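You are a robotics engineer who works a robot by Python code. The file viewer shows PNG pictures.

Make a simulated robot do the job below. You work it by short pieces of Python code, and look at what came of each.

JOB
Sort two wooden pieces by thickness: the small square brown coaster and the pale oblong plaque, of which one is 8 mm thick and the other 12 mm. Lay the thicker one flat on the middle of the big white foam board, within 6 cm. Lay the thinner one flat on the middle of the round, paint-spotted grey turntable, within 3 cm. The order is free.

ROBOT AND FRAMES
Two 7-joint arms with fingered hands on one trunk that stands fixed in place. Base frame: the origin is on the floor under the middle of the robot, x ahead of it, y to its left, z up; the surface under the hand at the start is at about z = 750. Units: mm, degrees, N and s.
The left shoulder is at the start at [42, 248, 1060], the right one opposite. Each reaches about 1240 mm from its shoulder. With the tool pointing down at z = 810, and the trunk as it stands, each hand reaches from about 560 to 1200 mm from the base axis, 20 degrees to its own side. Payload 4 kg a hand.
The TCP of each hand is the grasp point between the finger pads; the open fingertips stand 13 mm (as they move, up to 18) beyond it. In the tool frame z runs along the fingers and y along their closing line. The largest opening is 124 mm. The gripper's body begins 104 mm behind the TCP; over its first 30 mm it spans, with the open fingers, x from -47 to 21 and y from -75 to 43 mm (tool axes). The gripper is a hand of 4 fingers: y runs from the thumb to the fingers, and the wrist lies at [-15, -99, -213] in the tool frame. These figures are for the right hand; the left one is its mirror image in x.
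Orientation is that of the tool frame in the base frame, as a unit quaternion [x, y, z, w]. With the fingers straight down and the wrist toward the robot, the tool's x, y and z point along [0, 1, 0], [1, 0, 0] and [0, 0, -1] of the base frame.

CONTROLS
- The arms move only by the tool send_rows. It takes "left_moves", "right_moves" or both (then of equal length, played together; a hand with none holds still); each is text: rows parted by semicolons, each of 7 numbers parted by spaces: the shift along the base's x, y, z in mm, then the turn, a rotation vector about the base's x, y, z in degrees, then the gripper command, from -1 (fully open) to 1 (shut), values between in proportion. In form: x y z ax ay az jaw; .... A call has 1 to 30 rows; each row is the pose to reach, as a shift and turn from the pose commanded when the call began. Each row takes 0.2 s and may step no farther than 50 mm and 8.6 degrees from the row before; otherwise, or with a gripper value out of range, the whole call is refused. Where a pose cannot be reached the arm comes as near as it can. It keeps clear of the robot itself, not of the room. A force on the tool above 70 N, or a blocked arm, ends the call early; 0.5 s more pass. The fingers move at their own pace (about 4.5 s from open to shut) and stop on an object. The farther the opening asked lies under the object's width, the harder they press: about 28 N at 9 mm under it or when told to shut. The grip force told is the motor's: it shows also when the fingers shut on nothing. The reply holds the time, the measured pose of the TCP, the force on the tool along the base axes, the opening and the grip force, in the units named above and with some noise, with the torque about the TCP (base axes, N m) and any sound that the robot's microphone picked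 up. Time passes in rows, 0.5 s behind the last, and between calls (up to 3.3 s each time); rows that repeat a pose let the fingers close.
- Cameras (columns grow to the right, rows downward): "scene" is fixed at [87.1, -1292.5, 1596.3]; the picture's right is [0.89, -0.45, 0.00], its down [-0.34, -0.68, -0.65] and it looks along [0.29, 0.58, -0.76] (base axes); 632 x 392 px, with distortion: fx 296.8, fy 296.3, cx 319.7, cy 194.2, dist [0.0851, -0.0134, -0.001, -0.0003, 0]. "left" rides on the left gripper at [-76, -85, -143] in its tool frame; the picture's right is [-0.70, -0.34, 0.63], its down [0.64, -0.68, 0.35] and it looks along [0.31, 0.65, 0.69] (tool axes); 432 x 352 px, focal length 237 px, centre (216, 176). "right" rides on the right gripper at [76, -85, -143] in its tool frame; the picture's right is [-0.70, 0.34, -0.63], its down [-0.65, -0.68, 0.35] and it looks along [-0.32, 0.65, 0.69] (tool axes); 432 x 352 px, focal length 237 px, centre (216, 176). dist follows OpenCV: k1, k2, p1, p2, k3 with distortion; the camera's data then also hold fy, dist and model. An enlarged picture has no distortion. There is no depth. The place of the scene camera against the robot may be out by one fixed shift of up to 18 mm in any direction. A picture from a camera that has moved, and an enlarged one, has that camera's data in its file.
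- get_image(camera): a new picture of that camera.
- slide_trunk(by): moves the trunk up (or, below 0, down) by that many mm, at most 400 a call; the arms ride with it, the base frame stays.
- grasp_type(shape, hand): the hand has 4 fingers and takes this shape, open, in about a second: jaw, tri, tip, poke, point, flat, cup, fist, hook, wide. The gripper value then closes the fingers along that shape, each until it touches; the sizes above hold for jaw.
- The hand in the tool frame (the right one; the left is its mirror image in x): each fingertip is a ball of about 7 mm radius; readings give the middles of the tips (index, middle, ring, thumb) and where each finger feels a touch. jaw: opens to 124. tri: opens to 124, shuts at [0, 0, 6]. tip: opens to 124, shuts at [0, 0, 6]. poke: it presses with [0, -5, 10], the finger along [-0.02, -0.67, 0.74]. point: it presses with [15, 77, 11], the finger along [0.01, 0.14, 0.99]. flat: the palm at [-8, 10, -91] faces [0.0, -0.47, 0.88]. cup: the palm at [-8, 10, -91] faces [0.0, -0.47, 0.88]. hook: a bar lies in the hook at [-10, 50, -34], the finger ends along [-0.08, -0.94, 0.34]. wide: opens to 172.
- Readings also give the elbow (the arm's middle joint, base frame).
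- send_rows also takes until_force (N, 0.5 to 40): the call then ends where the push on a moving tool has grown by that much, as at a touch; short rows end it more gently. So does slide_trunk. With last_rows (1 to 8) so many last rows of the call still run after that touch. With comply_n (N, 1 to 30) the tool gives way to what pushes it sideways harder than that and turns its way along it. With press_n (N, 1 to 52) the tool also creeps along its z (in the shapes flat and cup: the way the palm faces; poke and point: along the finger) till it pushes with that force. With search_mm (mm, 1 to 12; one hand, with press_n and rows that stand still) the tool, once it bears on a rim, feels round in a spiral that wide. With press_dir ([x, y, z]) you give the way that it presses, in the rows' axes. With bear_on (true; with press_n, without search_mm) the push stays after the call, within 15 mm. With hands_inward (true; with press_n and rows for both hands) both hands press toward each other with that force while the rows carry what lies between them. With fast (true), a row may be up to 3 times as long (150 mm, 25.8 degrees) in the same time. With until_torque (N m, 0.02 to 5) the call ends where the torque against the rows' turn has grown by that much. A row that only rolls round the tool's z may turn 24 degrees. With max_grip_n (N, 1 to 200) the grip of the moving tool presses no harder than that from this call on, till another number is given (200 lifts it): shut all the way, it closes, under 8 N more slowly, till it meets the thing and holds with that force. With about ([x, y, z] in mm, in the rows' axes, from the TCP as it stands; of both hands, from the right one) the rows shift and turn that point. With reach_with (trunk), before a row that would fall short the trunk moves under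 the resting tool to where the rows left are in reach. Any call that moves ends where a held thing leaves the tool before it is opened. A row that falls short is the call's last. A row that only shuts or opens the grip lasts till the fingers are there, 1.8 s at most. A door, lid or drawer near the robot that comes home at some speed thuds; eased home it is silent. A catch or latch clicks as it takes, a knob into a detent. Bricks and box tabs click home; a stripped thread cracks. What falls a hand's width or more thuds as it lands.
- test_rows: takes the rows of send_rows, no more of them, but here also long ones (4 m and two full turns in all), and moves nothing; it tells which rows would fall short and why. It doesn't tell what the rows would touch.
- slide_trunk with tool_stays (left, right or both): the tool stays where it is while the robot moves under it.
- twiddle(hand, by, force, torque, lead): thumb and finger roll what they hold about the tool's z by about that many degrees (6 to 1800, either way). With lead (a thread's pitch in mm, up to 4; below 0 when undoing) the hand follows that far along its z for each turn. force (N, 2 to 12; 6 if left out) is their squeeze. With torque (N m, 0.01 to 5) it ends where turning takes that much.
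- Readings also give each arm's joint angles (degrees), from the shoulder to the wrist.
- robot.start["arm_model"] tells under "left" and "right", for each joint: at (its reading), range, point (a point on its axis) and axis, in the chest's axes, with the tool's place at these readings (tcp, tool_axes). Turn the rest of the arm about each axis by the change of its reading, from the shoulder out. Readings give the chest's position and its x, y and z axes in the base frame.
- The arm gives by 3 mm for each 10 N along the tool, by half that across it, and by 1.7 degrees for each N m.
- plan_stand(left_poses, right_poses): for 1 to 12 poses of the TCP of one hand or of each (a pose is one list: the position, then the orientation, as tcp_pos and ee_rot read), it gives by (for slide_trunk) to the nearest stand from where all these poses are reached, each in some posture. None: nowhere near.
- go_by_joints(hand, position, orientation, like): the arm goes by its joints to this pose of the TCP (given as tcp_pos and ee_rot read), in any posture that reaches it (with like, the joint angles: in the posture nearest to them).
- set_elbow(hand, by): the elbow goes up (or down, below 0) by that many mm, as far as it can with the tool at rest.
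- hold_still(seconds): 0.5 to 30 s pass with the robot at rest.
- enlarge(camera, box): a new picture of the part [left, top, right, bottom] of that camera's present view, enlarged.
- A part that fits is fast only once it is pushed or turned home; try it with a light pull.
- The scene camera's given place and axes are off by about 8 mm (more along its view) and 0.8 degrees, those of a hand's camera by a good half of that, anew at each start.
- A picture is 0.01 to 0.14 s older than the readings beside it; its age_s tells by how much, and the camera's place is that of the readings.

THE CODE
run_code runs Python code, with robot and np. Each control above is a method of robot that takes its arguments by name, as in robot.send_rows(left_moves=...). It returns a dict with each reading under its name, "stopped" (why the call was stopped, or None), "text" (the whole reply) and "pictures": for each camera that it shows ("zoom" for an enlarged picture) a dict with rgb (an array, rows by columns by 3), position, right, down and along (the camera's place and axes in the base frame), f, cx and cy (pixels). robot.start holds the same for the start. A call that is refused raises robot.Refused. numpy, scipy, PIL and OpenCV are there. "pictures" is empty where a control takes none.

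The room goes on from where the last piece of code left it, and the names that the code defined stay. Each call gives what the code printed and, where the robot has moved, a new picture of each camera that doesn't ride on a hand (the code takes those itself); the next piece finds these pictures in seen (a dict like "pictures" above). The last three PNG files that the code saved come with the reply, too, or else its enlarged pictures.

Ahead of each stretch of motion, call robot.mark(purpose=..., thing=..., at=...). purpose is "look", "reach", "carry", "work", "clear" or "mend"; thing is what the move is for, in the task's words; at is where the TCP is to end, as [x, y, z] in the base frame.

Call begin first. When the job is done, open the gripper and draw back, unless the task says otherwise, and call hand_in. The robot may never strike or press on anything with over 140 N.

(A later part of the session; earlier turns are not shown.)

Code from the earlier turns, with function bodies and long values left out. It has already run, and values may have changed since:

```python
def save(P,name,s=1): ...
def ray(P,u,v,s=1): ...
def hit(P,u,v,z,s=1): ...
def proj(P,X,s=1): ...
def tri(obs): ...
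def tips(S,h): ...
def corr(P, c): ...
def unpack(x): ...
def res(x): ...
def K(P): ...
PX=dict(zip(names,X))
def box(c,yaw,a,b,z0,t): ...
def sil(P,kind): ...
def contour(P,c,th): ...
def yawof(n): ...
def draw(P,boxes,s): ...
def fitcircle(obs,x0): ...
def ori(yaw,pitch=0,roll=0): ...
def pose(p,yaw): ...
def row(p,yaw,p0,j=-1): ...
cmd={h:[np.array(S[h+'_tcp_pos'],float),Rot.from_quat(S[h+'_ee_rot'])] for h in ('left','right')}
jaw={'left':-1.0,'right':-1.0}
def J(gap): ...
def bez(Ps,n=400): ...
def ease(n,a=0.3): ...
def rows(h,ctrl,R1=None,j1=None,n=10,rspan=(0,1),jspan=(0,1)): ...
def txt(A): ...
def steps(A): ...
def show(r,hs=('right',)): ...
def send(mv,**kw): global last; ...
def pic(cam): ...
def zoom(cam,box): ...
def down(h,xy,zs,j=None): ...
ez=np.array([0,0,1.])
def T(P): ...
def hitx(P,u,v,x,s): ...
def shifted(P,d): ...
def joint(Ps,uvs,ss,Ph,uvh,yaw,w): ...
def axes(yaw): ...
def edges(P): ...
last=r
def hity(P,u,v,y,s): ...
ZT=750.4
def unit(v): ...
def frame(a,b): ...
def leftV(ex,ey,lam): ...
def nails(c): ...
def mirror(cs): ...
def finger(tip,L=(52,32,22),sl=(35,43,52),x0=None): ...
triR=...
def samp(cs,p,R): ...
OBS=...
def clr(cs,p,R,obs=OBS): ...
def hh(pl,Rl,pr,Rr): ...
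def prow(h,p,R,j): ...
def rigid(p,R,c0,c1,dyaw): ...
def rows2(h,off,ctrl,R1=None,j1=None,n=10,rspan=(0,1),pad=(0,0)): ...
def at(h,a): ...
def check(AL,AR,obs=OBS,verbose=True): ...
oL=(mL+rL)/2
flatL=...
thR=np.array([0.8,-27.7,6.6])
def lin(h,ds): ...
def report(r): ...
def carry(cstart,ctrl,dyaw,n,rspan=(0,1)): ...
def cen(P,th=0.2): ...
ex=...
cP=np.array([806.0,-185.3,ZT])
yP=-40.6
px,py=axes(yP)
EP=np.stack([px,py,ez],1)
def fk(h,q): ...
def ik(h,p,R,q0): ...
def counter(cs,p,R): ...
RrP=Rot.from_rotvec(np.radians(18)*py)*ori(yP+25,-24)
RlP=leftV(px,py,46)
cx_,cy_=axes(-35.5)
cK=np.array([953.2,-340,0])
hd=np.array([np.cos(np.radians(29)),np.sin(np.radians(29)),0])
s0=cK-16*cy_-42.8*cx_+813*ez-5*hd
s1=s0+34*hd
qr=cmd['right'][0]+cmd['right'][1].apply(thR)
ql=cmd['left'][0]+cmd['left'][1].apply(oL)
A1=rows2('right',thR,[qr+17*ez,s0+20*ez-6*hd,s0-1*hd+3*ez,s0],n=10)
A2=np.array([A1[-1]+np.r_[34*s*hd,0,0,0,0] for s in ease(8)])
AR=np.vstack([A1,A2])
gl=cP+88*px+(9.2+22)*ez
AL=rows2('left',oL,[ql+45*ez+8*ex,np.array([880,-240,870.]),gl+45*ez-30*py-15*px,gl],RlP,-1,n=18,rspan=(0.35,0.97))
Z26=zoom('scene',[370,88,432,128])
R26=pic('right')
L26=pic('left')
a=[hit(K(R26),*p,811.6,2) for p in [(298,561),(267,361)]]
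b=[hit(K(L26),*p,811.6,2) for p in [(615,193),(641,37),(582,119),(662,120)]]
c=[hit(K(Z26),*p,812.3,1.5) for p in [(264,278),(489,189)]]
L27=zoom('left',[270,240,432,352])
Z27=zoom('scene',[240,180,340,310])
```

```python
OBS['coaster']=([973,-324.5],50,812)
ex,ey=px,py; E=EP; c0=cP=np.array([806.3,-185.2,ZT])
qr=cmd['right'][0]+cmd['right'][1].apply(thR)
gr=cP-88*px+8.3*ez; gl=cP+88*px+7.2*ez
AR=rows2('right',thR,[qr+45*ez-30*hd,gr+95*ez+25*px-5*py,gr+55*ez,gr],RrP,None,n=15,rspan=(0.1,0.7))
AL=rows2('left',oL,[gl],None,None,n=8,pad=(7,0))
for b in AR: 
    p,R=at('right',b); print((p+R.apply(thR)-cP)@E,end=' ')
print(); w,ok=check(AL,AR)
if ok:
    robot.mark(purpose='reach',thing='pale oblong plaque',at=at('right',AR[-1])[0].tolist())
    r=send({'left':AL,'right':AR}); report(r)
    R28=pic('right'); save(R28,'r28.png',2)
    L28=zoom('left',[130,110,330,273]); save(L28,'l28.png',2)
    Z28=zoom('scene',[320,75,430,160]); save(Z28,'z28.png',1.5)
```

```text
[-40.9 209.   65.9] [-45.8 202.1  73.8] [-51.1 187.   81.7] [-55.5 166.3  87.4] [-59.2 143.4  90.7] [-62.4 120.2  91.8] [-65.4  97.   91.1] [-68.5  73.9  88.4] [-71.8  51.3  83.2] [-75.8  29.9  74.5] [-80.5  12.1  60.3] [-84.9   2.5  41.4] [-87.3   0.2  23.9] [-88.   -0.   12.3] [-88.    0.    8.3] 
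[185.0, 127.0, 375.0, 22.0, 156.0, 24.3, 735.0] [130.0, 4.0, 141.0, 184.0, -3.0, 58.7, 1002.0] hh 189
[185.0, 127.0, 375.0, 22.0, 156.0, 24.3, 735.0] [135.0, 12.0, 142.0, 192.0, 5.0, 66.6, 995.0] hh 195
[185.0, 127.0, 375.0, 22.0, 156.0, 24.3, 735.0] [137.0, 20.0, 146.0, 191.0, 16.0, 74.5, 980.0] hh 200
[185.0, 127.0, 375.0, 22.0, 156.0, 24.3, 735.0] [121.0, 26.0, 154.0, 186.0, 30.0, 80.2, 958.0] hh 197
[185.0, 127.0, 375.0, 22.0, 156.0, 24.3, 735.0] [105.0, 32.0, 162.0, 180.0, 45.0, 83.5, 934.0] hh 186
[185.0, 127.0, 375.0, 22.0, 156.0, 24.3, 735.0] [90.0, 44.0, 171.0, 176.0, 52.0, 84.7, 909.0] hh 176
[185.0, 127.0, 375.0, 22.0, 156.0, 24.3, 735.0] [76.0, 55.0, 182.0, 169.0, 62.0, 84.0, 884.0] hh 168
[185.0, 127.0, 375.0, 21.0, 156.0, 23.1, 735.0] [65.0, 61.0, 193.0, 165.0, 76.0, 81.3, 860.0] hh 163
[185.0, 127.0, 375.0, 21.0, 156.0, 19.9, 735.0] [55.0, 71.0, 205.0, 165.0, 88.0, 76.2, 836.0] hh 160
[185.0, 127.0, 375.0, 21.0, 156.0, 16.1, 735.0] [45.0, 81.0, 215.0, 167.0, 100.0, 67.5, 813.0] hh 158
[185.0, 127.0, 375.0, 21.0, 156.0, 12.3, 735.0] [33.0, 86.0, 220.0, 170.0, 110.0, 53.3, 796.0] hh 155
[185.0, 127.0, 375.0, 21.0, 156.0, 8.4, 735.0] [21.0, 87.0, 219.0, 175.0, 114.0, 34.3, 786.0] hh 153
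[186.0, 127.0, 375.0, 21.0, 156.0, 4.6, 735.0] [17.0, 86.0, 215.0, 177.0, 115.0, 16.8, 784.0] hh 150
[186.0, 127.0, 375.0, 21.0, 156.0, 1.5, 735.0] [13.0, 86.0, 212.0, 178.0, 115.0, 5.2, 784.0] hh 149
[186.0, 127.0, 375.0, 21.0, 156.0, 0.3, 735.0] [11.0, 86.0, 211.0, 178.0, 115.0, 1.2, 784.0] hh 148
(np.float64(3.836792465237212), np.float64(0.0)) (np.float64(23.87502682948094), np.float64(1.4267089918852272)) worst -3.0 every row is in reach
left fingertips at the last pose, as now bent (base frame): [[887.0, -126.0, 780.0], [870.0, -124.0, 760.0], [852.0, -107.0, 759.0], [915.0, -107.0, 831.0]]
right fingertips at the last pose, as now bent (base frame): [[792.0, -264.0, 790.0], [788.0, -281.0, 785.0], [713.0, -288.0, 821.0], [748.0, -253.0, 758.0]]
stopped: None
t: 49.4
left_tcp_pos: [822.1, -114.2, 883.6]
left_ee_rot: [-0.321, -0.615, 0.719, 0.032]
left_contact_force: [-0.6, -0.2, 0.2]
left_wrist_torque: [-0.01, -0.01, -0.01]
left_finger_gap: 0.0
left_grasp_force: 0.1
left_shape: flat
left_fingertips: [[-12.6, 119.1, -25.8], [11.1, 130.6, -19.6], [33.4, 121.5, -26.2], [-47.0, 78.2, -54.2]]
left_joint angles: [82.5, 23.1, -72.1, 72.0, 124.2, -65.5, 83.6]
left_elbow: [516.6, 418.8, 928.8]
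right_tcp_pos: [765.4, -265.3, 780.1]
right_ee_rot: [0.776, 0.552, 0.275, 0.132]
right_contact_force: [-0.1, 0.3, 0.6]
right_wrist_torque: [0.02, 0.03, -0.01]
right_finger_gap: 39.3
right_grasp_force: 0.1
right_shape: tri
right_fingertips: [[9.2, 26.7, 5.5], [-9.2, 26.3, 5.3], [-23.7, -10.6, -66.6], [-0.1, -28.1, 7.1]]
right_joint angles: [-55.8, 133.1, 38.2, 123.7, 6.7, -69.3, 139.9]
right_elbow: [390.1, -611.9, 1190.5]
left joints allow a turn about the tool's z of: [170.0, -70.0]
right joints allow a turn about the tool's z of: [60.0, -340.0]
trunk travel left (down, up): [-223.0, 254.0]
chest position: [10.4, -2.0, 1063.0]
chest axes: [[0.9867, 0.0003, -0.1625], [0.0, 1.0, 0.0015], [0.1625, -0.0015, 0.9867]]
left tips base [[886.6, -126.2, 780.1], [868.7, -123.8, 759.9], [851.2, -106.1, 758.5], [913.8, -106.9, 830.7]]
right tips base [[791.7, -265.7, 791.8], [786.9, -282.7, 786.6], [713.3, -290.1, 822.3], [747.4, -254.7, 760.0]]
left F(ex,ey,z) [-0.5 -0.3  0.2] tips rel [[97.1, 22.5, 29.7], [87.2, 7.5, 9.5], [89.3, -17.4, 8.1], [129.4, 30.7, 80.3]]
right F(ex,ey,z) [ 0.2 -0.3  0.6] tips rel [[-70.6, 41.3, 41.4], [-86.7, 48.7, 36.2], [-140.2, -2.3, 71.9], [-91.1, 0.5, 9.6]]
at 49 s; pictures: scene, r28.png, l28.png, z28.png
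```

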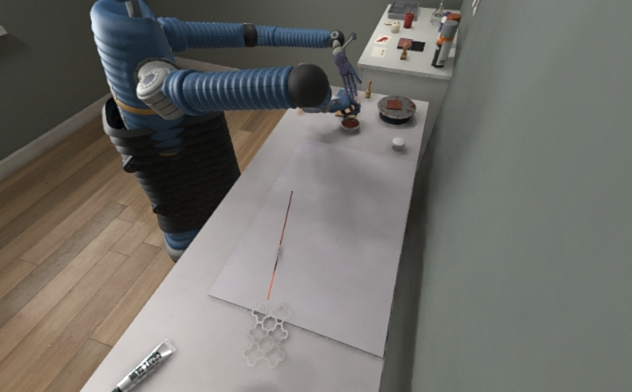

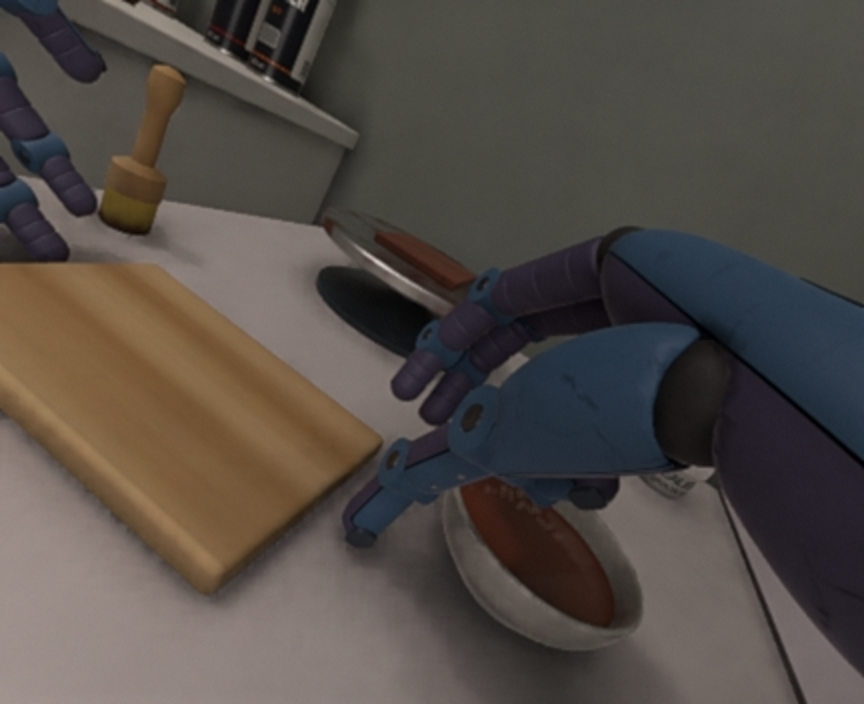

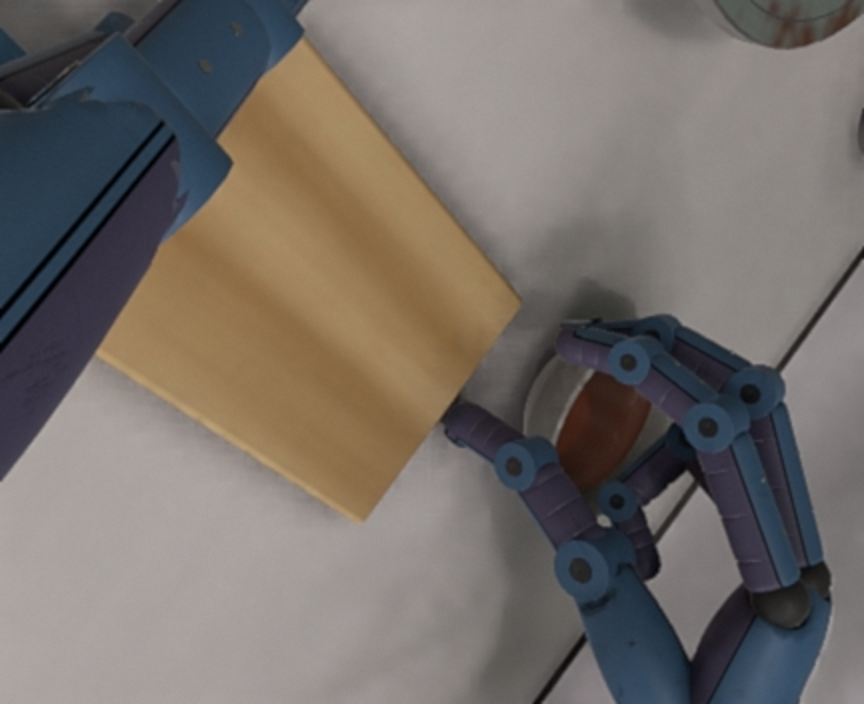

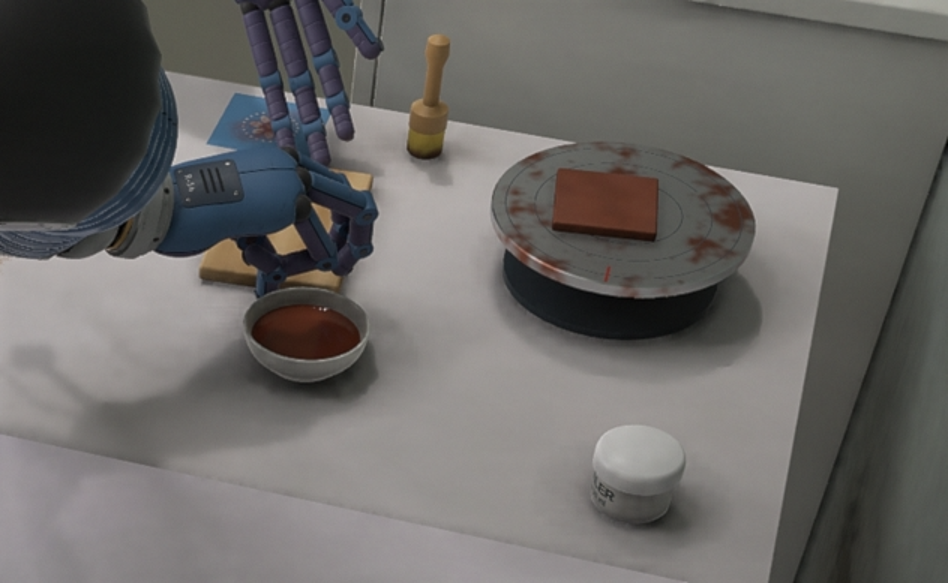

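```python
print([((hit(K(R28),*p,762.2,2)-cP)@E) for p in [(217,575),(383,440),(158,265)]],[((hit(K(L28),*p,762.2,2)-cP)@E) for p in [(364,521),(521,301)]])
print((tri([(K(R28),50,243,2),(K(Z28),320,155,1.5)])[0]-cP)@E)
dl=[(-1.5,1.2,-0.5),(-4,2.6,-0.8),(-6.5,3.2,-0.8),(-8.5,3.2,-0.3),(-10.5,3.2,0.5),(-11.5,3.2,1.0)]
dr=[(1.5,0,-0.4),(4.5,0,-0.6),(7.5,0.3,-0.6),(10,0.6,-0.5),(12.3,0.9,-0.3),(13.5,1,-0.2)]
AL=lin('left',[E@d for d in dl]); AR=lin('right',[E@d for d in dr])
robot.mark(purpose='reach',thing='pale oblong plaque',at=at('right',AR[-1])[0].tolist())
r=send({'left':AL,'right':AR}); report(r)
R29=zoom('right',[0,110,250,314]); save(R29,'r29.png',2)
L29=zoom('left',[130,110,330,273]); save(L29,'l29.png',2)
Z29=zoom('scene',[326,80,376,126]); save(Z29,'z29.png',1.5)
```

```text
[array([-72.5, -52.9,  11.8]), array([-72.4,  43. ,  11.8]), array([71.5, 46. , 11.8])] [array([-71.4, -48.2,  11.8]), array([-70.8,  47.5,  11.8])]
[88.5  6.5 12.9]
stopped: None
t: 51.1
left_tcp_pos: [819.8, -124.5, 883.6]
left_ee_rot: [-0.322, -0.62, 0.715, 0.03]
left_contact_force: [2.9, 2.7, 1.3]
left_wrist_torque: [0.35, -0.31, 0.11]
left_finger_gap: 0.0
left_grasp_force: 0.1
left_shape: flat
left_fingertips: [[-12.6, 119.1, -25.8], [11.7, 133.2, -22.7], [32.7, 123.2, -27.5], [-47.0, 78.2, -54.2]]
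left_touch: [-, [11.6, 132.2, -17.2], [34.5, 121.8, -21.7], -]
left_joint angles: [82.8, 22.7, -72.5, 72.7, 123.2, -64.7, 84.8]
left_elbow: [518.1, 418.6, 930.3]
right_tcp_pos: [774.9, -255.3, 778.1]
right_ee_rot: [0.776, 0.553, 0.273, 0.132]
right_contact_force: [-2.9, -3.6, 3.1]
right_wrist_torque: [-0.06, 0.17, 0.1]
right_finger_gap: 39.3
right_grasp_force: 0.0
right_shape: tri
right_fingertips: [[9.2, 26.7, 5.5], [-9.2, 26.3, 5.3], [-23.7, -10.6, -66.6], [-2.5, -28.4, 7.1]]
right_touch: [-, -, -, [-0.6, -30.4, 9.2]]
right_joint angles: [-56.4, 134.7, 39.0, 122.4, 7.8, -69.2, 139.9]
right_elbow: [403.3, -602.5, 1194.8]
left joints allow a turn about the tool's z of: [180.0, -80.0]
right joints allow a turn about the tool's z of: [60.0, -350.0]
trunk travel left (down, up): [-223.0, 254.0]
chest position: [10.2, -1.9, 1063.0]
chest axes: [[0.9867, 0.0002, -0.1623], [0.0001, 1.0, 0.0014], [0.1623, -0.0014, 0.9867]]
left tips base [[885.0, -135.0, 780.4], [869.3, -130.2, 757.5], [851.5, -114.5, 757.5], [911.8, -116.2, 831.4]]
right tips base [[801.2, -255.6, 789.7], [796.4, -272.6, 784.5], [723.0, -280.1, 820.5], [756.0, -246.9, 757.2]]
left F(ex,ey,z) [3.9 0.4 1.3] tips rel [[89.3, 27.1, 30.0], [82.7, 12.1, 7.1], [83.1, -11.7, 7.1], [121.0, 35.2, 81.0]]
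right F(ex,ey,z) [-4.6  0.1  3.1] tips rel [[-56.8, 42.0, 39.3], [-72.8, 49.4, 34.1], [-126.3, -1.5, 70.1], [-79.6, 2.0, 6.8]]
at 51 s; pictures: scene, r29.png, l29.png, z29.png
```

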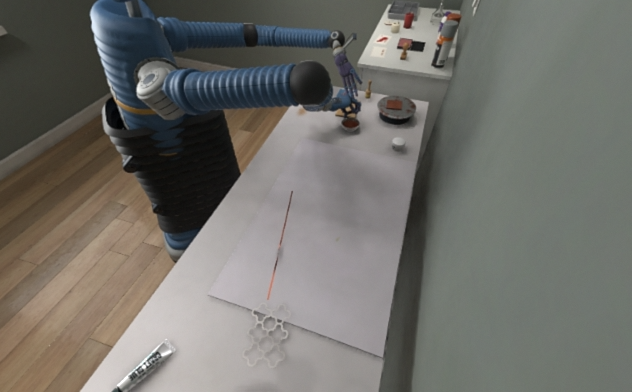

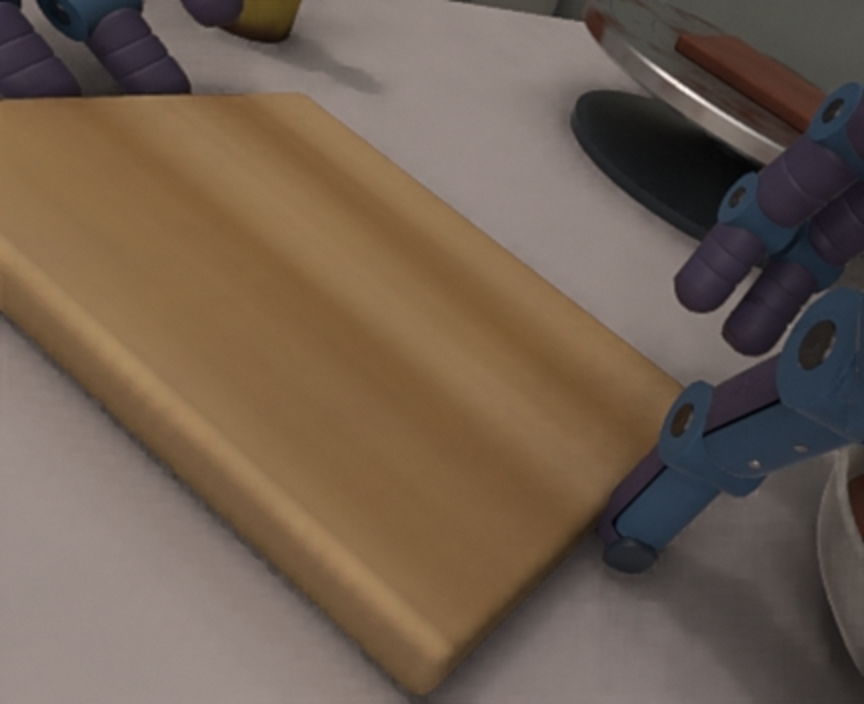

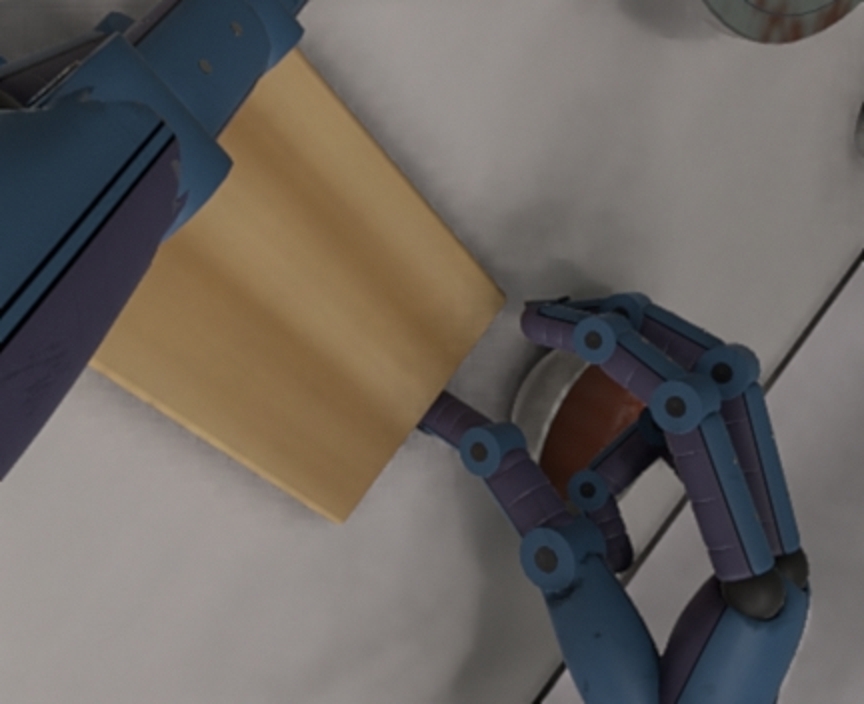

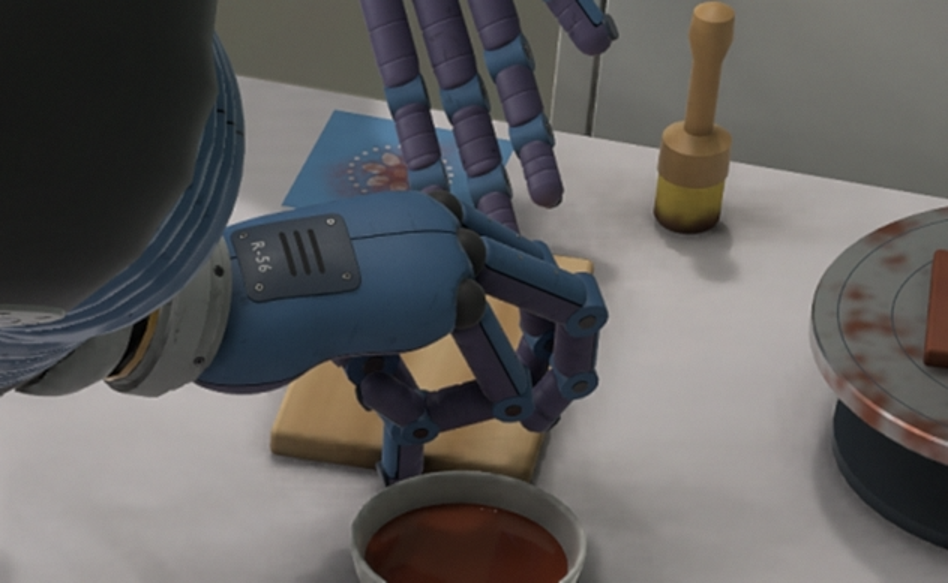

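```python
robot.mark(purpose='carry',thing='pale oblong plaque',at=(cmd['right'][0]+15*ez).tolist())
zs=[0,0.1,0.3,0.6,0.87,1]; sq=[0.4,0.8,1,1,1,1]
AL=lin('left',[-3.5*s*ex+(17*z+1.0*s)*ez for s,z in zip(sq,zs)]); AR=lin('right',[3*s*ex+16.5*z*ez for s,z in zip(sq,zs)])
r=send({'left':AL,'right':AR}); report(r)
R30=zoom('right',[0,110,250,314]); save(R30,'r30.png',2)
L30=zoom('left',[130,110,330,273]); save(L30,'l30.png',2)
Z30=zoom('scene',[326,80,376,126]); save(Z30,'z30.png',1.5)
```

```text
stopped: None
t: 52.8
left_tcp_pos: [819.0, -122.2, 900.9]
left_ee_rot: [-0.325, -0.625, 0.709, 0.025]
left_contact_force: [6.8, 6.8, -0.9]
left_wrist_torque: [0.81, -0.68, 0.27]
left_finger_gap: 0.0
left_grasp_force: 0.1
left_shape: flat
left_fingertips: [[-12.6, 119.1, -25.8], [11.0, 130.8, -20.2], [32.5, 121.4, -25.0], [-47.0, 78.2, -54.2]]
left_touch: [-, [11.6, 131.0, -15.7], [34.0, 120.0, -22.0], -]
left_joint angles: [84.3, 23.4, -73.2, 73.9, 123.0, -64.2, 86.0]
left_elbow: [518.0, 419.9, 943.8]
right_tcp_pos: [774.6, -254.4, 794.2]
right_ee_rot: [0.776, 0.553, 0.271, 0.133]
right_contact_force: [-6.0, -6.3, -1.4]
right_wrist_torque: [-0.13, 0.11, 0.2]
right_finger_gap: 40.7
right_grasp_force: 0.0
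right_shape: tri
right_fingertips: [[9.2, 26.7, 5.5], [-9.2, 26.3, 5.3], [-23.7, -10.6, -66.6], [-0.5, -29.3, 6.5]]
right_touch: [-, -, -, [4.1, -28.0, 8.7]]
right_joint angles: [-55.0, 134.4, 39.3, 123.0, 9.1, -68.9, 138.7]
right_elbow: [397.1, -602.3, 1201.2]
left joints allow a turn about the tool's z of: [180.0, -80.0]
right joints allow a turn about the tool's z of: [60.0, -350.0]
trunk travel left (down, up): [-223.0, 254.0]
chest position: [9.0, -1.6, 1063.6]
chest axes: [[0.9869, 0.0002, -0.1615], [0.0, 1.0, 0.0014], [0.1615, -0.0014, 0.9869]]
left tips base [[885.8, -131.2, 798.6], [868.8, -128.2, 777.9], [850.8, -112.4, 777.1], [911.7, -112.8, 850.1]]
right tips base [[801.0, -254.7, 805.7], [796.1, -271.7, 800.7], [722.7, -279.0, 836.8], [755.1, -243.9, 773.9]]
left F(ex,ey,z) [ 9.6  0.7 -0.9] tips rel [[92.8, 25.2, 48.2], [84.0, 10.3, 27.5], [84.2, -13.6, 26.7], [123.6, 32.9, 99.7]]
right F(ex,ey,z) [-8.7 -0.5 -1.4] tips rel [[-56.3, 41.2, 55.3], [-72.4, 48.6, 50.3], [-125.6, -2.5, 86.4], [-77.9, -0.6, 23.5]]
at 53 s; pictures: scene, r30.png, l30.png, z30.png
```

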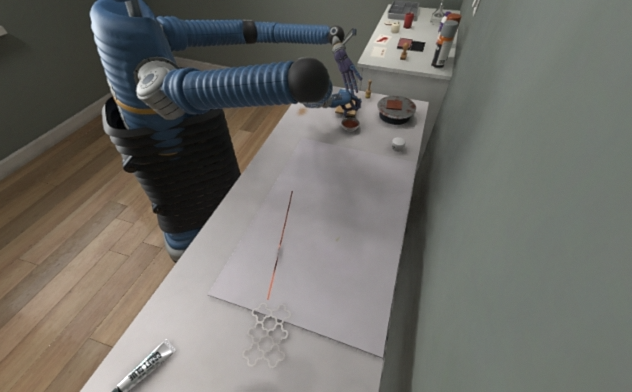

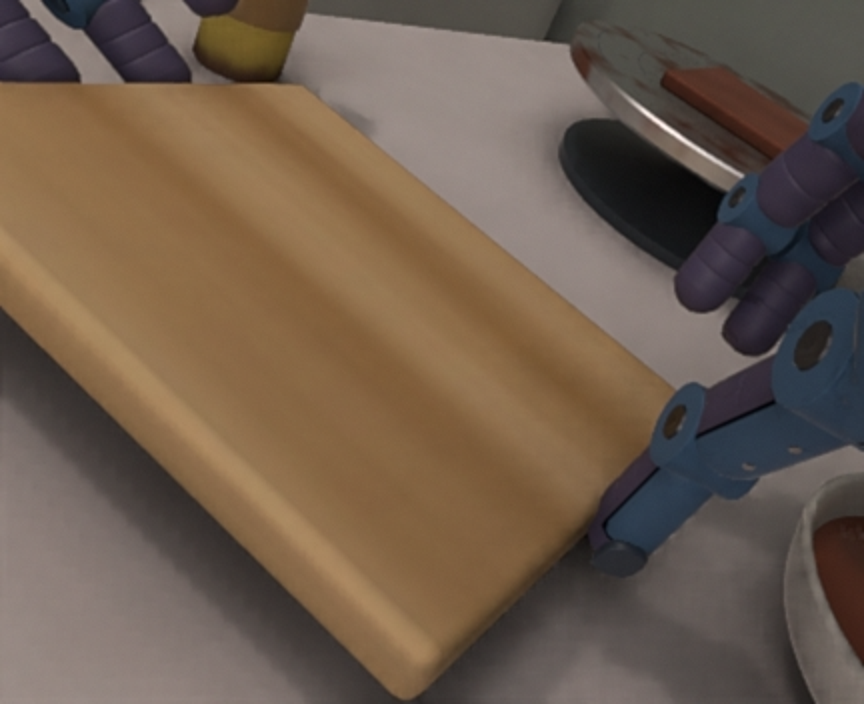

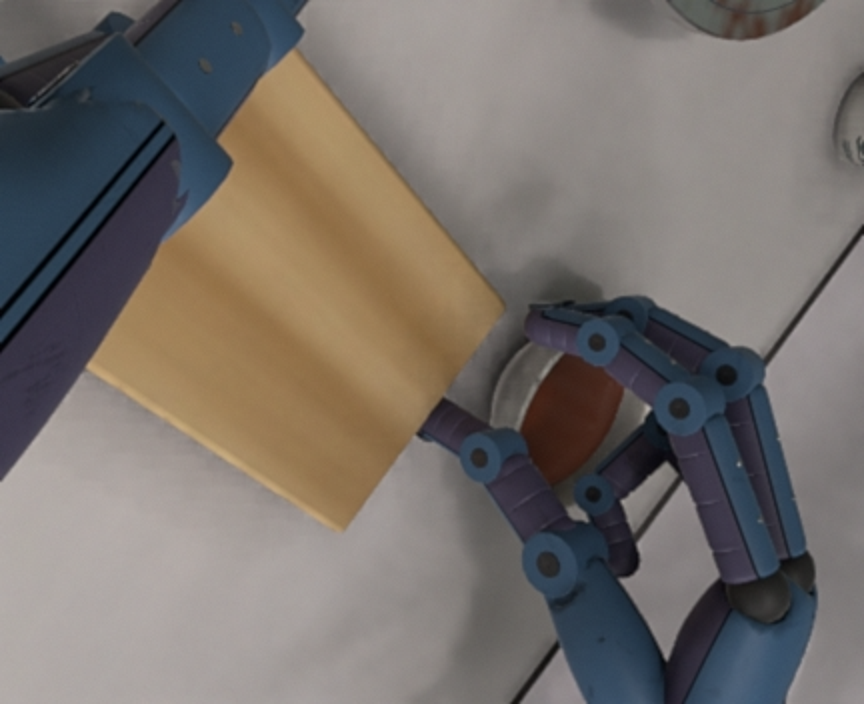

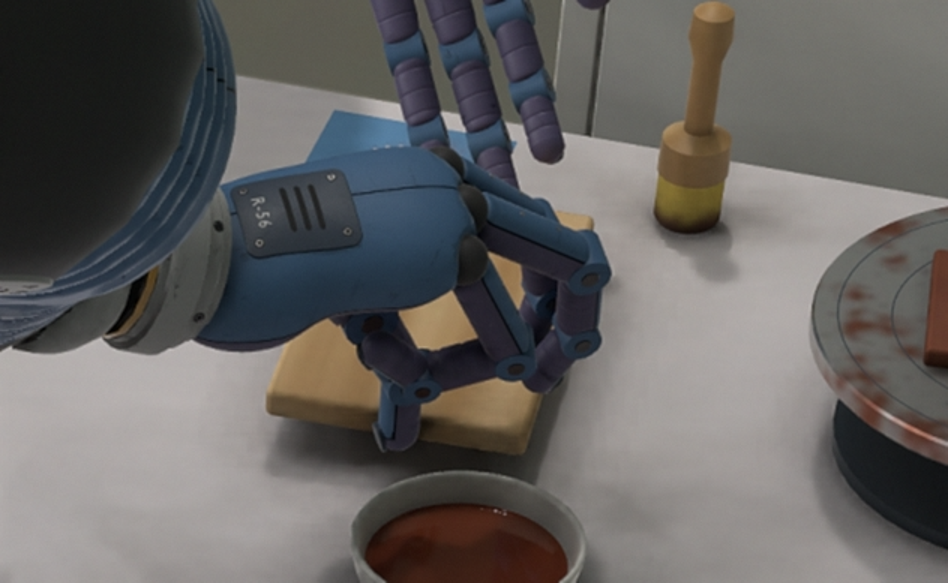

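```python
from scipy.interpolate import CubicSpline
cs0=cP+3*px+17*ez
W=np.array([cs0,[765,-172,774],[705,-200,776],[645,-268,776],[603,-365,776],[567,-480,775],[505,-610,773],[419,-732,764]])
sW=np.r_[0,np.cumsum(np.linalg.norm(np.diff(W,axis=0),axis=1))]; sp=CubicSpline(sW,W,bc_type='natural'); print(sW)
def yawP(s): f=np.clip(s/230,0,1); return 11*f*f*(3-2*f)
base={h:(cmd[h][0].copy(),cmd[h][1]) for h in cmd}
def posesP(s):
    l=list(rigid(*base['left'],cs0,sp(s),yawP(s))); l[0]=l[0]-2.5*min(1,s/150)*ez
    return l,rigid(*base['right'],cs0,sp(s),yawP(s))
def chunk(ss):
    return np.array([prow('left',*posesP(s)[0],jaw['left']) for s in ss]),np.array([prow('right',*posesP(s)[1],jaw['right']) for s in ss])
ss=np.linspace(0,sW[-1],25)[1:]
q=np.array(last['left_joint angles']); q2=np.array(last['right_joint angles'])
for s in ss:
    a,b=axes(yP+yawP(s)); d=np.r_[739,-321.5,0]-sp(s); cl=np.hypot(max(abs(d@a)-75,0),max(abs(d@b)-50,0))-43
    l,r_=posesP(s); wr=r_[0]+r_[1].apply([-15,-99,-213]); q,e=ik('left',*l,q); q2,e2=ik('right',*r_,q2)
    print('%.0f'%s,sp(s).round(),'bowl %.0f'%cl,'hands',clr(flatL,*l)['bowl'],clr(triR,*r_)['bowl'],'wr %.0f'%np.linalg.norm(wr-[42,-248,1066]),q.round(),q2.round())
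AL,AR=chunk(ss); print(robot.test_rows(left_moves=txt(AL),right_moves=txt(AR))['text'])
```

```text
[  0.   45.1 111.3 202.  307.7 428.2 572.3 721.8]
30 [ 779. -173.  772.] bowl 23 hands 164.0 30.0 wr 526 [ 83.  25. -73.  79. 124. -62.  88.] [-55. 134.  39. 126.   9. -71. 139.]
60 [ 751. -174.  775.] bowl 15 hands 153.0 26.0 wr 500 [ 82.  28. -74.  85. 122. -58.  92.] [-54. 132.  38. 129.   7. -72. 139.]
90 [ 723. -187.  776.] bowl 6 hands 134.0 23.0 wr 476 [ 82.  30. -75.  91. 119. -54.  97.] [-53. 129.  36. 132.   4. -70. 138.]
120 [ 698. -206.  776.] bowl 7 hands 113.0 23.0 wr 457 [ 83.  30. -77.  96. 116. -49. 103.] [-50. 124.  33. 135.   0. -67. 136.]
150 [ 676. -227.  776.] bowl 11 hands 94.0 26.0 wr 444 [ 84.  30. -79. 100. 111. -44. 110.] [-48. 118.  30. 137.  -3. -63. 133.]
180 [ 657. -250.  776.] bowl 14 hands 76.0 37.0 wr 436 [ 85.  30. -82. 103. 107. -40. 117.] [-44. 113.  27. 138.  -6. -59. 130.]
211 [ 641. -275.  776.] bowl 15 hands 58.0 51.0 wr 432 [ 86.  28. -84. 105. 102. -37. 124.] [-40. 106.  23. 138.  -7. -54. 125.]
241 [ 627. -302.  776.] bowl 14 hands 42.0 70.0 wr 430 [ 87.  26. -85. 106.  99. -35. 128.] [-36.  98.  21. 138.  -5. -49. 117.]
271 [ 615. -330.  776.] bowl 10 hands 30.0 92.0 wr 431 [ 88.  23. -86. 105.  95. -34. 132.] [-35.  88.  24. 138.   0. -45. 104.]
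301 [ 605. -358.  776.] bowl 10 hands 27.0 116.0 wr 437 [ 89.  20. -87. 105.  92. -33. 136.] [-39.  80.  31. 138.   6. -41.  94.]
331 [ 596. -387.  776.] bowl 24 hands 34.0 142.0 wr 445 [ 89.  17. -88. 104.  90. -32. 140.] [-43.  76.  37. 136.  11. -37.  87.]
361 [ 587. -416.  776.] bowl 46 hands 48.0 168.0 wr 456 [ 90.  14. -89. 102.  87. -32. 143.] [-47.  72.  42. 135.  15. -33.  81.]
391 [ 579. -445.  775.] bowl 72 hands 65.0 195.0 wr 468 [ 90.  11. -89. 101.  85. -32. 146.] [-52.  70.  48. 133.  19. -29.  76.]
421 [ 569. -473.  775.] bowl 100 hands 85.0 223.0 wr 481 [ 90.   8. -89.  99.  82. -32. 149.] [-56.  68.  52. 132.  24. -25.  72.]
451 [ 559. -501.  775.] bowl 128 hands 106.0 252.0 wr 495 [ 90.   5. -90.  97.  80. -31. 151.] [-61.  66.  57. 130.  28. -22.  68.]
481 [ 547. -529.  775.] bowl 158 hands 129.0 281.0 wr 509 [ 90.   2. -90.  96.  78. -32. 154.] [-65.  65.  61. 128.  34. -18.  62.]
511 [ 534. -556.  774.] bowl 188 hands 153.0 311.0 wr 524 [ 90.  -1. -90.  94.  76. -32. 156.] [-65.  62.  62. 126.  46. -16.  49.]
541 [ 520. -583.  774.] bowl 218 hands 176.0 341.0 wr 538 [ 90.  -4. -90.  92.  73. -32. 159.] [-65.  60.  63. 124.  61. -15.  34.]
571 [ 505. -609.  773.] bowl 248 hands 200.0 370.0 wr 554 [ 89.  -7. -90.  91.  71. -32. 161.] [-65.  58.  64. 122.  77. -14.  17.]
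602 [ 489. -635.  772.] bowl 278 hands 218.0 400.0 wr 569 [ 89. -10. -90.  89.  69. -33. 163.] [-62.  56.  64. 120.  90. -17.   2.]
632 [ 473. -660.  770.] bowl 308 hands 235.0 430.0 wr 585 [ 89. -13. -90.  87.  67. -33. 165.] [-58.  53.  63. 118.  99. -21.  -9.]
662 [ 455. -684.  768.] bowl 338 hands 252.0 459.0 wr 601 [ 88. -16. -91.  85.  65. -33. 167.] [-55.  50.  64. 115. 104. -26. -16.]
692 [ 437. -708.  766.] bowl 368 hands 270.0 489.0 wr 618 [ 88. -19. -91.  83.  64. -34. 168.] [-53.  48.  64. 113. 108. -30. -21.]
722 [ 419. -732.  764.] bowl 398 hands 290.0 518.0 wr 636 [ 87. -22. -91.  81.  62. -34. 169.] [-51.  46.  65. 110. 111. -34. -26.]
every row is in reach
left fingertips at the last pose, as now bent (base frame): [[481.0, -675.0, 793.0], [464.0, -677.0, 773.0], [443.0, -664.0, 772.0], [505.0, -652.0, 844.0]]
right fingertips at the last pose, as now bent (base frame): [[428.0, -801.0, 803.0], [427.0, -818.0, 798.0], [355.0, -839.0, 834.0], [380.0, -798.0, 770.0]]
at 53 s; pictures: scene
```

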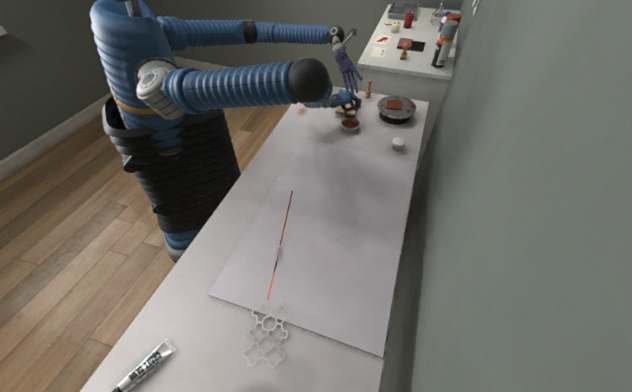

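```python
W=np.array([cs0,[762,-160,779],[695,-184,784],[633,-260,785],[591,-365,784],[560,-480,778],[504,-610,773],[419,-732,764]])
sW=np.r_[0,np.cumsum(np.linalg.norm(np.diff(W,axis=0),axis=1))]; sp=CubicSpline(sW,W,bc_type='natural'); print(sW)
def bowlclr(s):
    a,b=axes(yP+yawP(s)); d=np.r_[739,-321.5,0]-sp(s); return np.hypot(max(abs(d@a)-75,0),max(abs(d@b)-50,0))-43
def wrd(s): r_=posesP(s)[1]; return np.linalg.norm(r_[0]+r_[1].apply([-15,-99,-213])-[42,-248,1066])
sa=np.linspace(0,sW[-1],200); mb=min(map(bowlclr,sa)); print(mb,min(map(wrd,sa)))
t0=robot.test_rows(**{k:txt(v) for k,v in zip(('left_moves','right_moves'),chunk(np.linspace(0,sW[-1],31)[1:]))})['text']; print(t0)
S1=440
AL,AR=chunk(S1*ease(30,0.2)); t=robot.test_rows(left_moves=txt(AL),right_moves=txt(AR))['text']; print(steps(AL),steps(AR),t)
if 'every row' in t and 'every row' in t0 and mb>18:
    robot.mark(purpose='carry',thing='pale oblong plaque',at=(posesP(sW[-1])[1][0]-8*ez).tolist())
    r=send({'left':AL,'right':AR})
    ex,ey=axes(yP+11); E=np.stack([ex,ey,ez],1); c0=sp(S1); report(r)
    R31=zoom('right',[0,110,250,314]); save(R31,'r31.png',2)
    L31=zoom('left',[130,110,330,273]); save(L31,'l31.png',2)
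```

```text
[  0.   52.9 124.3 222.3 335.4 454.7 596.3 745.3]
20.52850996197772 414.5126896112998
every row is in reach
left fingertips at the last pose, as now bent (base frame): [[481.0, -675.0, 793.0], [464.0, -677.0, 773.0], [443.0, -664.0, 772.0], [505.0, -652.0, 844.0]]
right fingertips at the last pose, as now bent (base frame): [[428.0, -801.0, 803.0], [427.0, -818.0, 798.0], [355.0, -839.0, 834.0], [380.0, -798.0, 770.0]]
(np.float64(19.270432263222677), np.float64(1.225154360505484)) (np.float64(17.332595082394004), np.float64(1.2251543605054698)) every row is in reach
left fingertips at the last pose, as now bent (base frame): [[627.0, -409.0, 808.0], [610.0, -411.0, 787.0], [588.0, -398.0, 787.0], [650.0, -386.0, 859.0]]
right fingertips at the last pose, as now bent (base frame): [[573.0, -534.0, 818.0], [572.0, -552.0, 813.0], [500.0, -573.0, 848.0], [526.0, -532.0, 785.0]]
stopped: None
t: 59.3
left_tcp_pos: [564.6, -405.3, 910.7]
left_ee_rot: [-0.267, -0.655, 0.706, -0.041]
left_contact_force: [4.8, 8.8, -0.2]
left_wrist_torque: [1.0, -0.56, 0.3]
left_finger_gap: 0.0
left_grasp_force: 0.0
left_shape: flat
left_fingertips: [[-12.6, 119.1, -25.8], [11.0, 130.8, -20.2], [32.5, 121.4, -25.0], [-47.0, 78.2, -54.2]]
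left_touch: [-, [12.0, 129.2, -15.1], [34.1, 120.2, -21.0], -]
left_joint angles: [92.6, 9.7, -90.3, 101.8, 81.0, -32.6, 152.0]
left_elbow: [558.8, 300.7, 1003.5]
right_tcp_pos: [545.8, -542.2, 805.1]
right_ee_rot: [0.721, 0.625, 0.282, 0.104]
right_contact_force: [-5.4, -8.4, -1.3]
right_wrist_torque: [-0.18, 0.1, 0.21]
right_finger_gap: 39.2
right_grasp_force: 0.1
right_shape: tri
right_fingertips: [[9.2, 26.7, 5.5], [-9.2, 26.3, 5.3], [-23.7, -10.6, -66.6], [-0.9, -28.1, 7.6]]
right_touch: [-, -, -, [4.0, -27.2, 8.3]]
right_joint angles: [-50.1, 65.3, 49.7, 133.5, 30.0, -28.9, 63.7]
right_elbow: [-109.8, -732.9, 943.4]
left joints allow a turn about the tool's z of: [360.0, -100.0]
right joints allow a turn about the tool's z of: [130.0, -20.0]
trunk travel left (down, up): [-223.0, 254.0]
chest position: [6.7, -5.0, 1064.5]
chest axes: [[0.9875, 0.0007, -0.1579], [0.0, 1.0, 0.0045], [0.1579, -0.0044, 0.9874]]
left tips base [[632.2, -401.1, 808.6], [615.0, -401.2, 787.9], [594.4, -389.0, 787.1], [654.1, -378.6, 860.4]]
right tips base [[571.8, -537.5, 816.5], [570.2, -555.2, 811.4], [499.7, -576.3, 847.8], [526.2, -536.0, 784.5]]
left F(ex,ey,z) [10.  -0.2 -0.2] tips rel [[90.0, 27.2, 29.9], [81.5, 12.3, 9.2], [81.8, -11.7, 8.4], [120.4, 35.1, 81.6]]
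right F(ex,ey,z) [-10.   -0.5  -1.3] tips rel [[-58.5, 42.0, 37.8], [-74.6, 49.4, 32.7], [-127.8, -1.5, 69.1], [-79.7, 1.6, 5.8]]
at 59 s; pictures: scene, r31.png, l31.png
```

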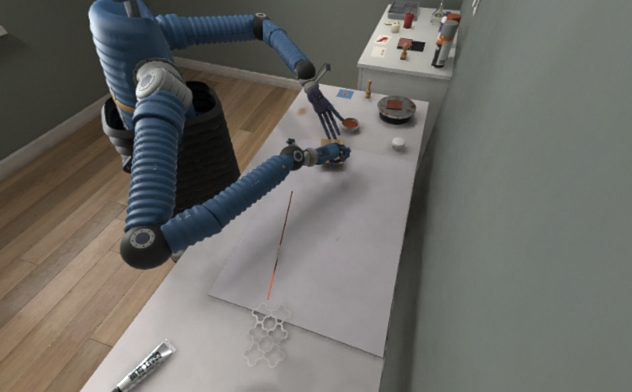

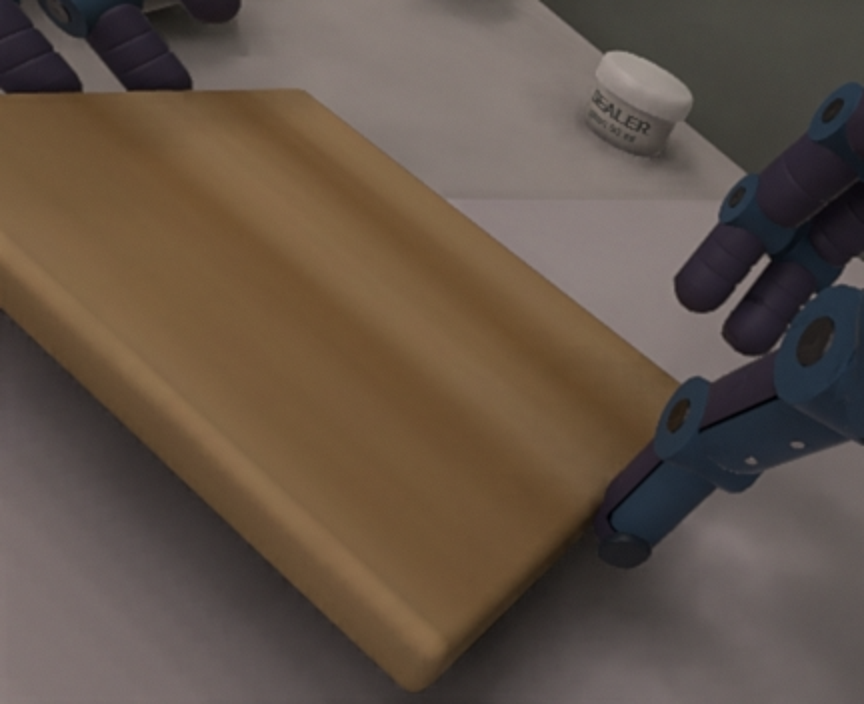

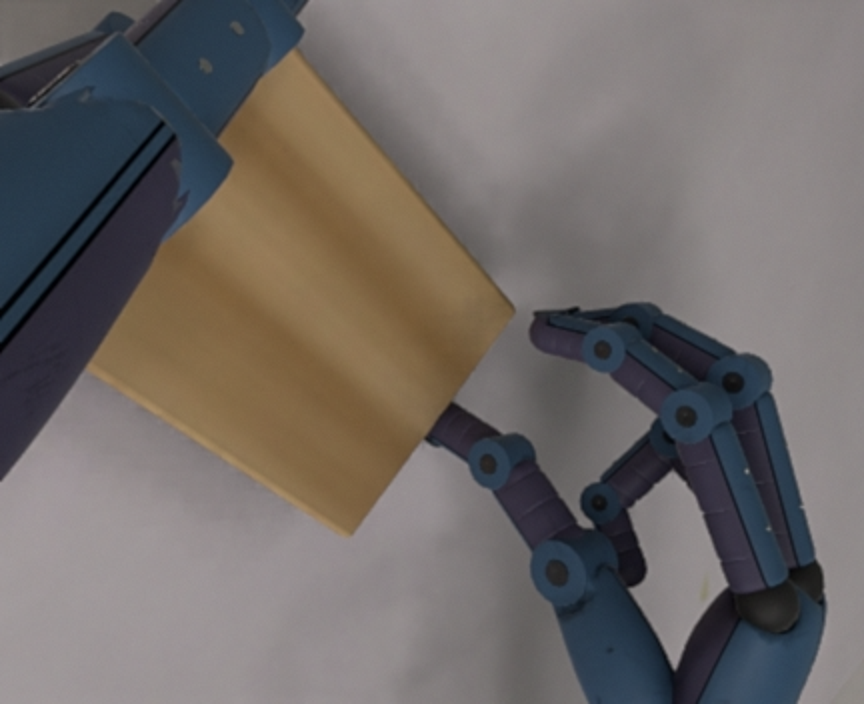

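```python
q=np.array(last['left_joint angles']); q2=np.array(last['right_joint angles']); low=1e9
for s in np.linspace(S1,sW[-1],10):
    l,r_=posesP(s); q,e=ik('left',*l,q); q2,e2=ik('right',*r_,q2); el=fk('right',q2)[2]; low=min(low,el[2])
    print('%.0f'%s,q.round(),q2.round(),el.round(),'w %.0f'%((el[0]-el[1])*.7071),(r_[0]+r_[1].apply([-15,-99,-213])).round())
n=28; AL,AR=chunk(S1+(sW[-1]-S1)*np.r_[ease(n-2,0.25),1,1])
dz=-7*np.clip((np.arange(1,n+1)-(n-6))/6,0,1); AL[:,2]+=dz*9/7; AR[:,2]+=dz
t=robot.test_rows(left_moves=txt(AL),right_moves=txt(AR))['text']; print(steps(AL),steps(AR),t)
if 'every row' in t and low>835:
    r=send({'left':AL,'right':AR})
    c0=np.array([416.2,-739.6,755.4]); report(r)
    R32=zoom('right',[0,110,250,314]); save(R32,'r32.png',2)
    L32=zoom('left',[130,110,330,273]); save(L32,'l32.png',2)
    Z32=zoom('scene',[280,170,380,250]); save(Z32,'z32.png',1.5)
```

```text
440 [ 91.   9. -90. 101.  82. -31. 150.] [-49.  65.  48. 133.  29. -28.  64.] [-107. -731.  938.] w 441 [ 349. -577.  925.]
474 [ 91.   5. -90.  98.  80. -31. 153.] [-55.  64.  54. 131.  34. -24.  60.] [-127. -728.  953.] w 425 [ 339. -610.  923.]
508 [ 91.   2. -91.  96.  77. -31. 155.] [-62.  63.  59. 128.  39. -19.  56.] [-144. -726.  974.] w 411 [ 327. -642.  922.]
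542 [ 91.  -2. -91.  94.  75. -31. 158.] [-65.  61.  62. 126.  50. -16.  45.] [-161. -721.  984.] w 395 [ 314. -673.  921.]
576 [ 90.  -5. -91.  92.  73. -31. 160.] [-65.  59.  63. 123.  66. -14.  28.] [-179. -712.  979.] w 376 [ 299. -703.  920.]
610 [ 90.  -8. -91.  90.  70. -32. 162.] [-65.  57.  64. 121.  84. -15.   9.] [-195. -703.  975.] w 359 [ 282. -733.  919.]
644 [ 89. -12. -91.  88.  68. -32. 165.] [-60.  54.  63. 118.  96. -20.  -5.] [-211. -687.  944.] w 336 [ 264. -761.  917.]
677 [ 89. -15. -91.  86.  66. -33. 167.] [-56.  51.  63. 116. 103. -25. -14.] [-223. -671.  916.] w 317 [ 244. -789.  915.]
711 [ 88. -18. -91.  83.  64. -33. 168.] [-53.  48.  64. 113. 107. -29. -21.] [-231. -658.  895.] w 303 [ 224. -816.  913.]
745 [ 88. -22. -91.  81.  62. -33. 170.] [-51.  46.  65. 110. 111. -34. -26.] [-235. -648.  879.] w 292 [ 204. -843.  910.]
(np.float64(14.39418127319744), np.float64(1.5525578856314888e-15)) (np.float64(14.39418127319744), np.float64(2.3854160110976368e-15)) every row is in reach
left fingertips at the last pose, as now bent (base frame): [[482.0, -675.0, 784.0], [464.0, -677.0, 764.0], [443.0, -664.0, 763.0], [505.0, -652.0, 835.0]]
right fingertips at the last pose, as now bent (base frame): [[428.0, -801.0, 796.0], [427.0, -818.0, 791.0], [355.0, -839.0, 827.0], [382.0, -799.0, 764.0]]
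stopped: None
t: 65.4
left_tcp_pos: [419.1, -673.5, 886.0]
left_ee_rot: [-0.266, -0.657, 0.704, -0.044]
left_contact_force: [4.3, 9.7, 2.4]
left_wrist_torque: [1.16, -0.62, 0.41]
left_finger_gap: 0.0
left_grasp_force: 0.1
left_shape: flat
left_fingertips: [[-12.6, 119.1, -25.8], [10.5, 129.7, -18.9], [32.6, 120.0, -24.5], [-47.0, 78.2, -54.2]]
left_touch: [-, [11.6, 129.5, -15.9], [34.9, 120.3, -20.4], -]
left_joint angles: [83.3, -20.9, -87.4, 82.5, 59.0, -40.3, 167.2]
left_elbow: [497.3, 30.7, 934.5]
right_tcp_pos: [401.3, -809.3, 783.0]
right_ee_rot: [0.72, 0.625, 0.282, 0.105]
right_contact_force: [-4.9, -9.4, -0.7]
right_wrist_torque: [-0.23, 0.08, 0.21]
right_finger_gap: 39.3
right_grasp_force: 0.0
right_shape: tri
right_fingertips: [[9.2, 26.7, 5.5], [-9.2, 26.3, 5.3], [-23.7, -10.6, -66.6], [-0.9, -28.1, 7.6]]
right_touch: [-, -, -, [4.6, -26.3, 9.1]]
right_joint angles: [-42.4, 43.6, 64.6, 110.5, 102.7, -40.7, -22.3]
right_elbow: [-227.3, -629.3, 826.3]
left joints allow a turn about the tool's z of: [80.0, -20.0]
right joints allow a turn about the tool's z of: [170.0, -160.0]
trunk travel left (down, up): [-223.0, 254.0]
chest position: [4.7, -5.5, 1063.3]
chest axes: [[0.9876, 0.001, -0.1569], [0.0001, 1.0, 0.0067], [0.1569, -0.0066, 0.9876]]
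left tips base [[487.0, -668.5, 784.2], [469.5, -669.8, 764.6], [448.4, -656.8, 763.8], [508.6, -646.0, 836.1]]
right tips base [[427.3, -804.6, 794.5], [425.7, -822.2, 789.4], [355.2, -843.4, 825.7], [381.7, -803.1, 762.4]]
left F(ex,ey,z) [10.6 -1.1  2.4] tips rel [[96.8, 26.5, 28.8], [87.0, 11.8, 9.2], [87.9, -12.9, 8.4], [127.0, 34.1, 80.7]]
right F(ex,ey,z) [-10.6   0.4  -0.7] tips rel [[-51.1, 41.7, 39.1], [-67.1, 49.1, 34.0], [-120.4, -1.8, 70.3], [-72.3, 1.4, 7.0]]
at 65 s; pictures: scene, r32.png, l32.png, z32.png
```

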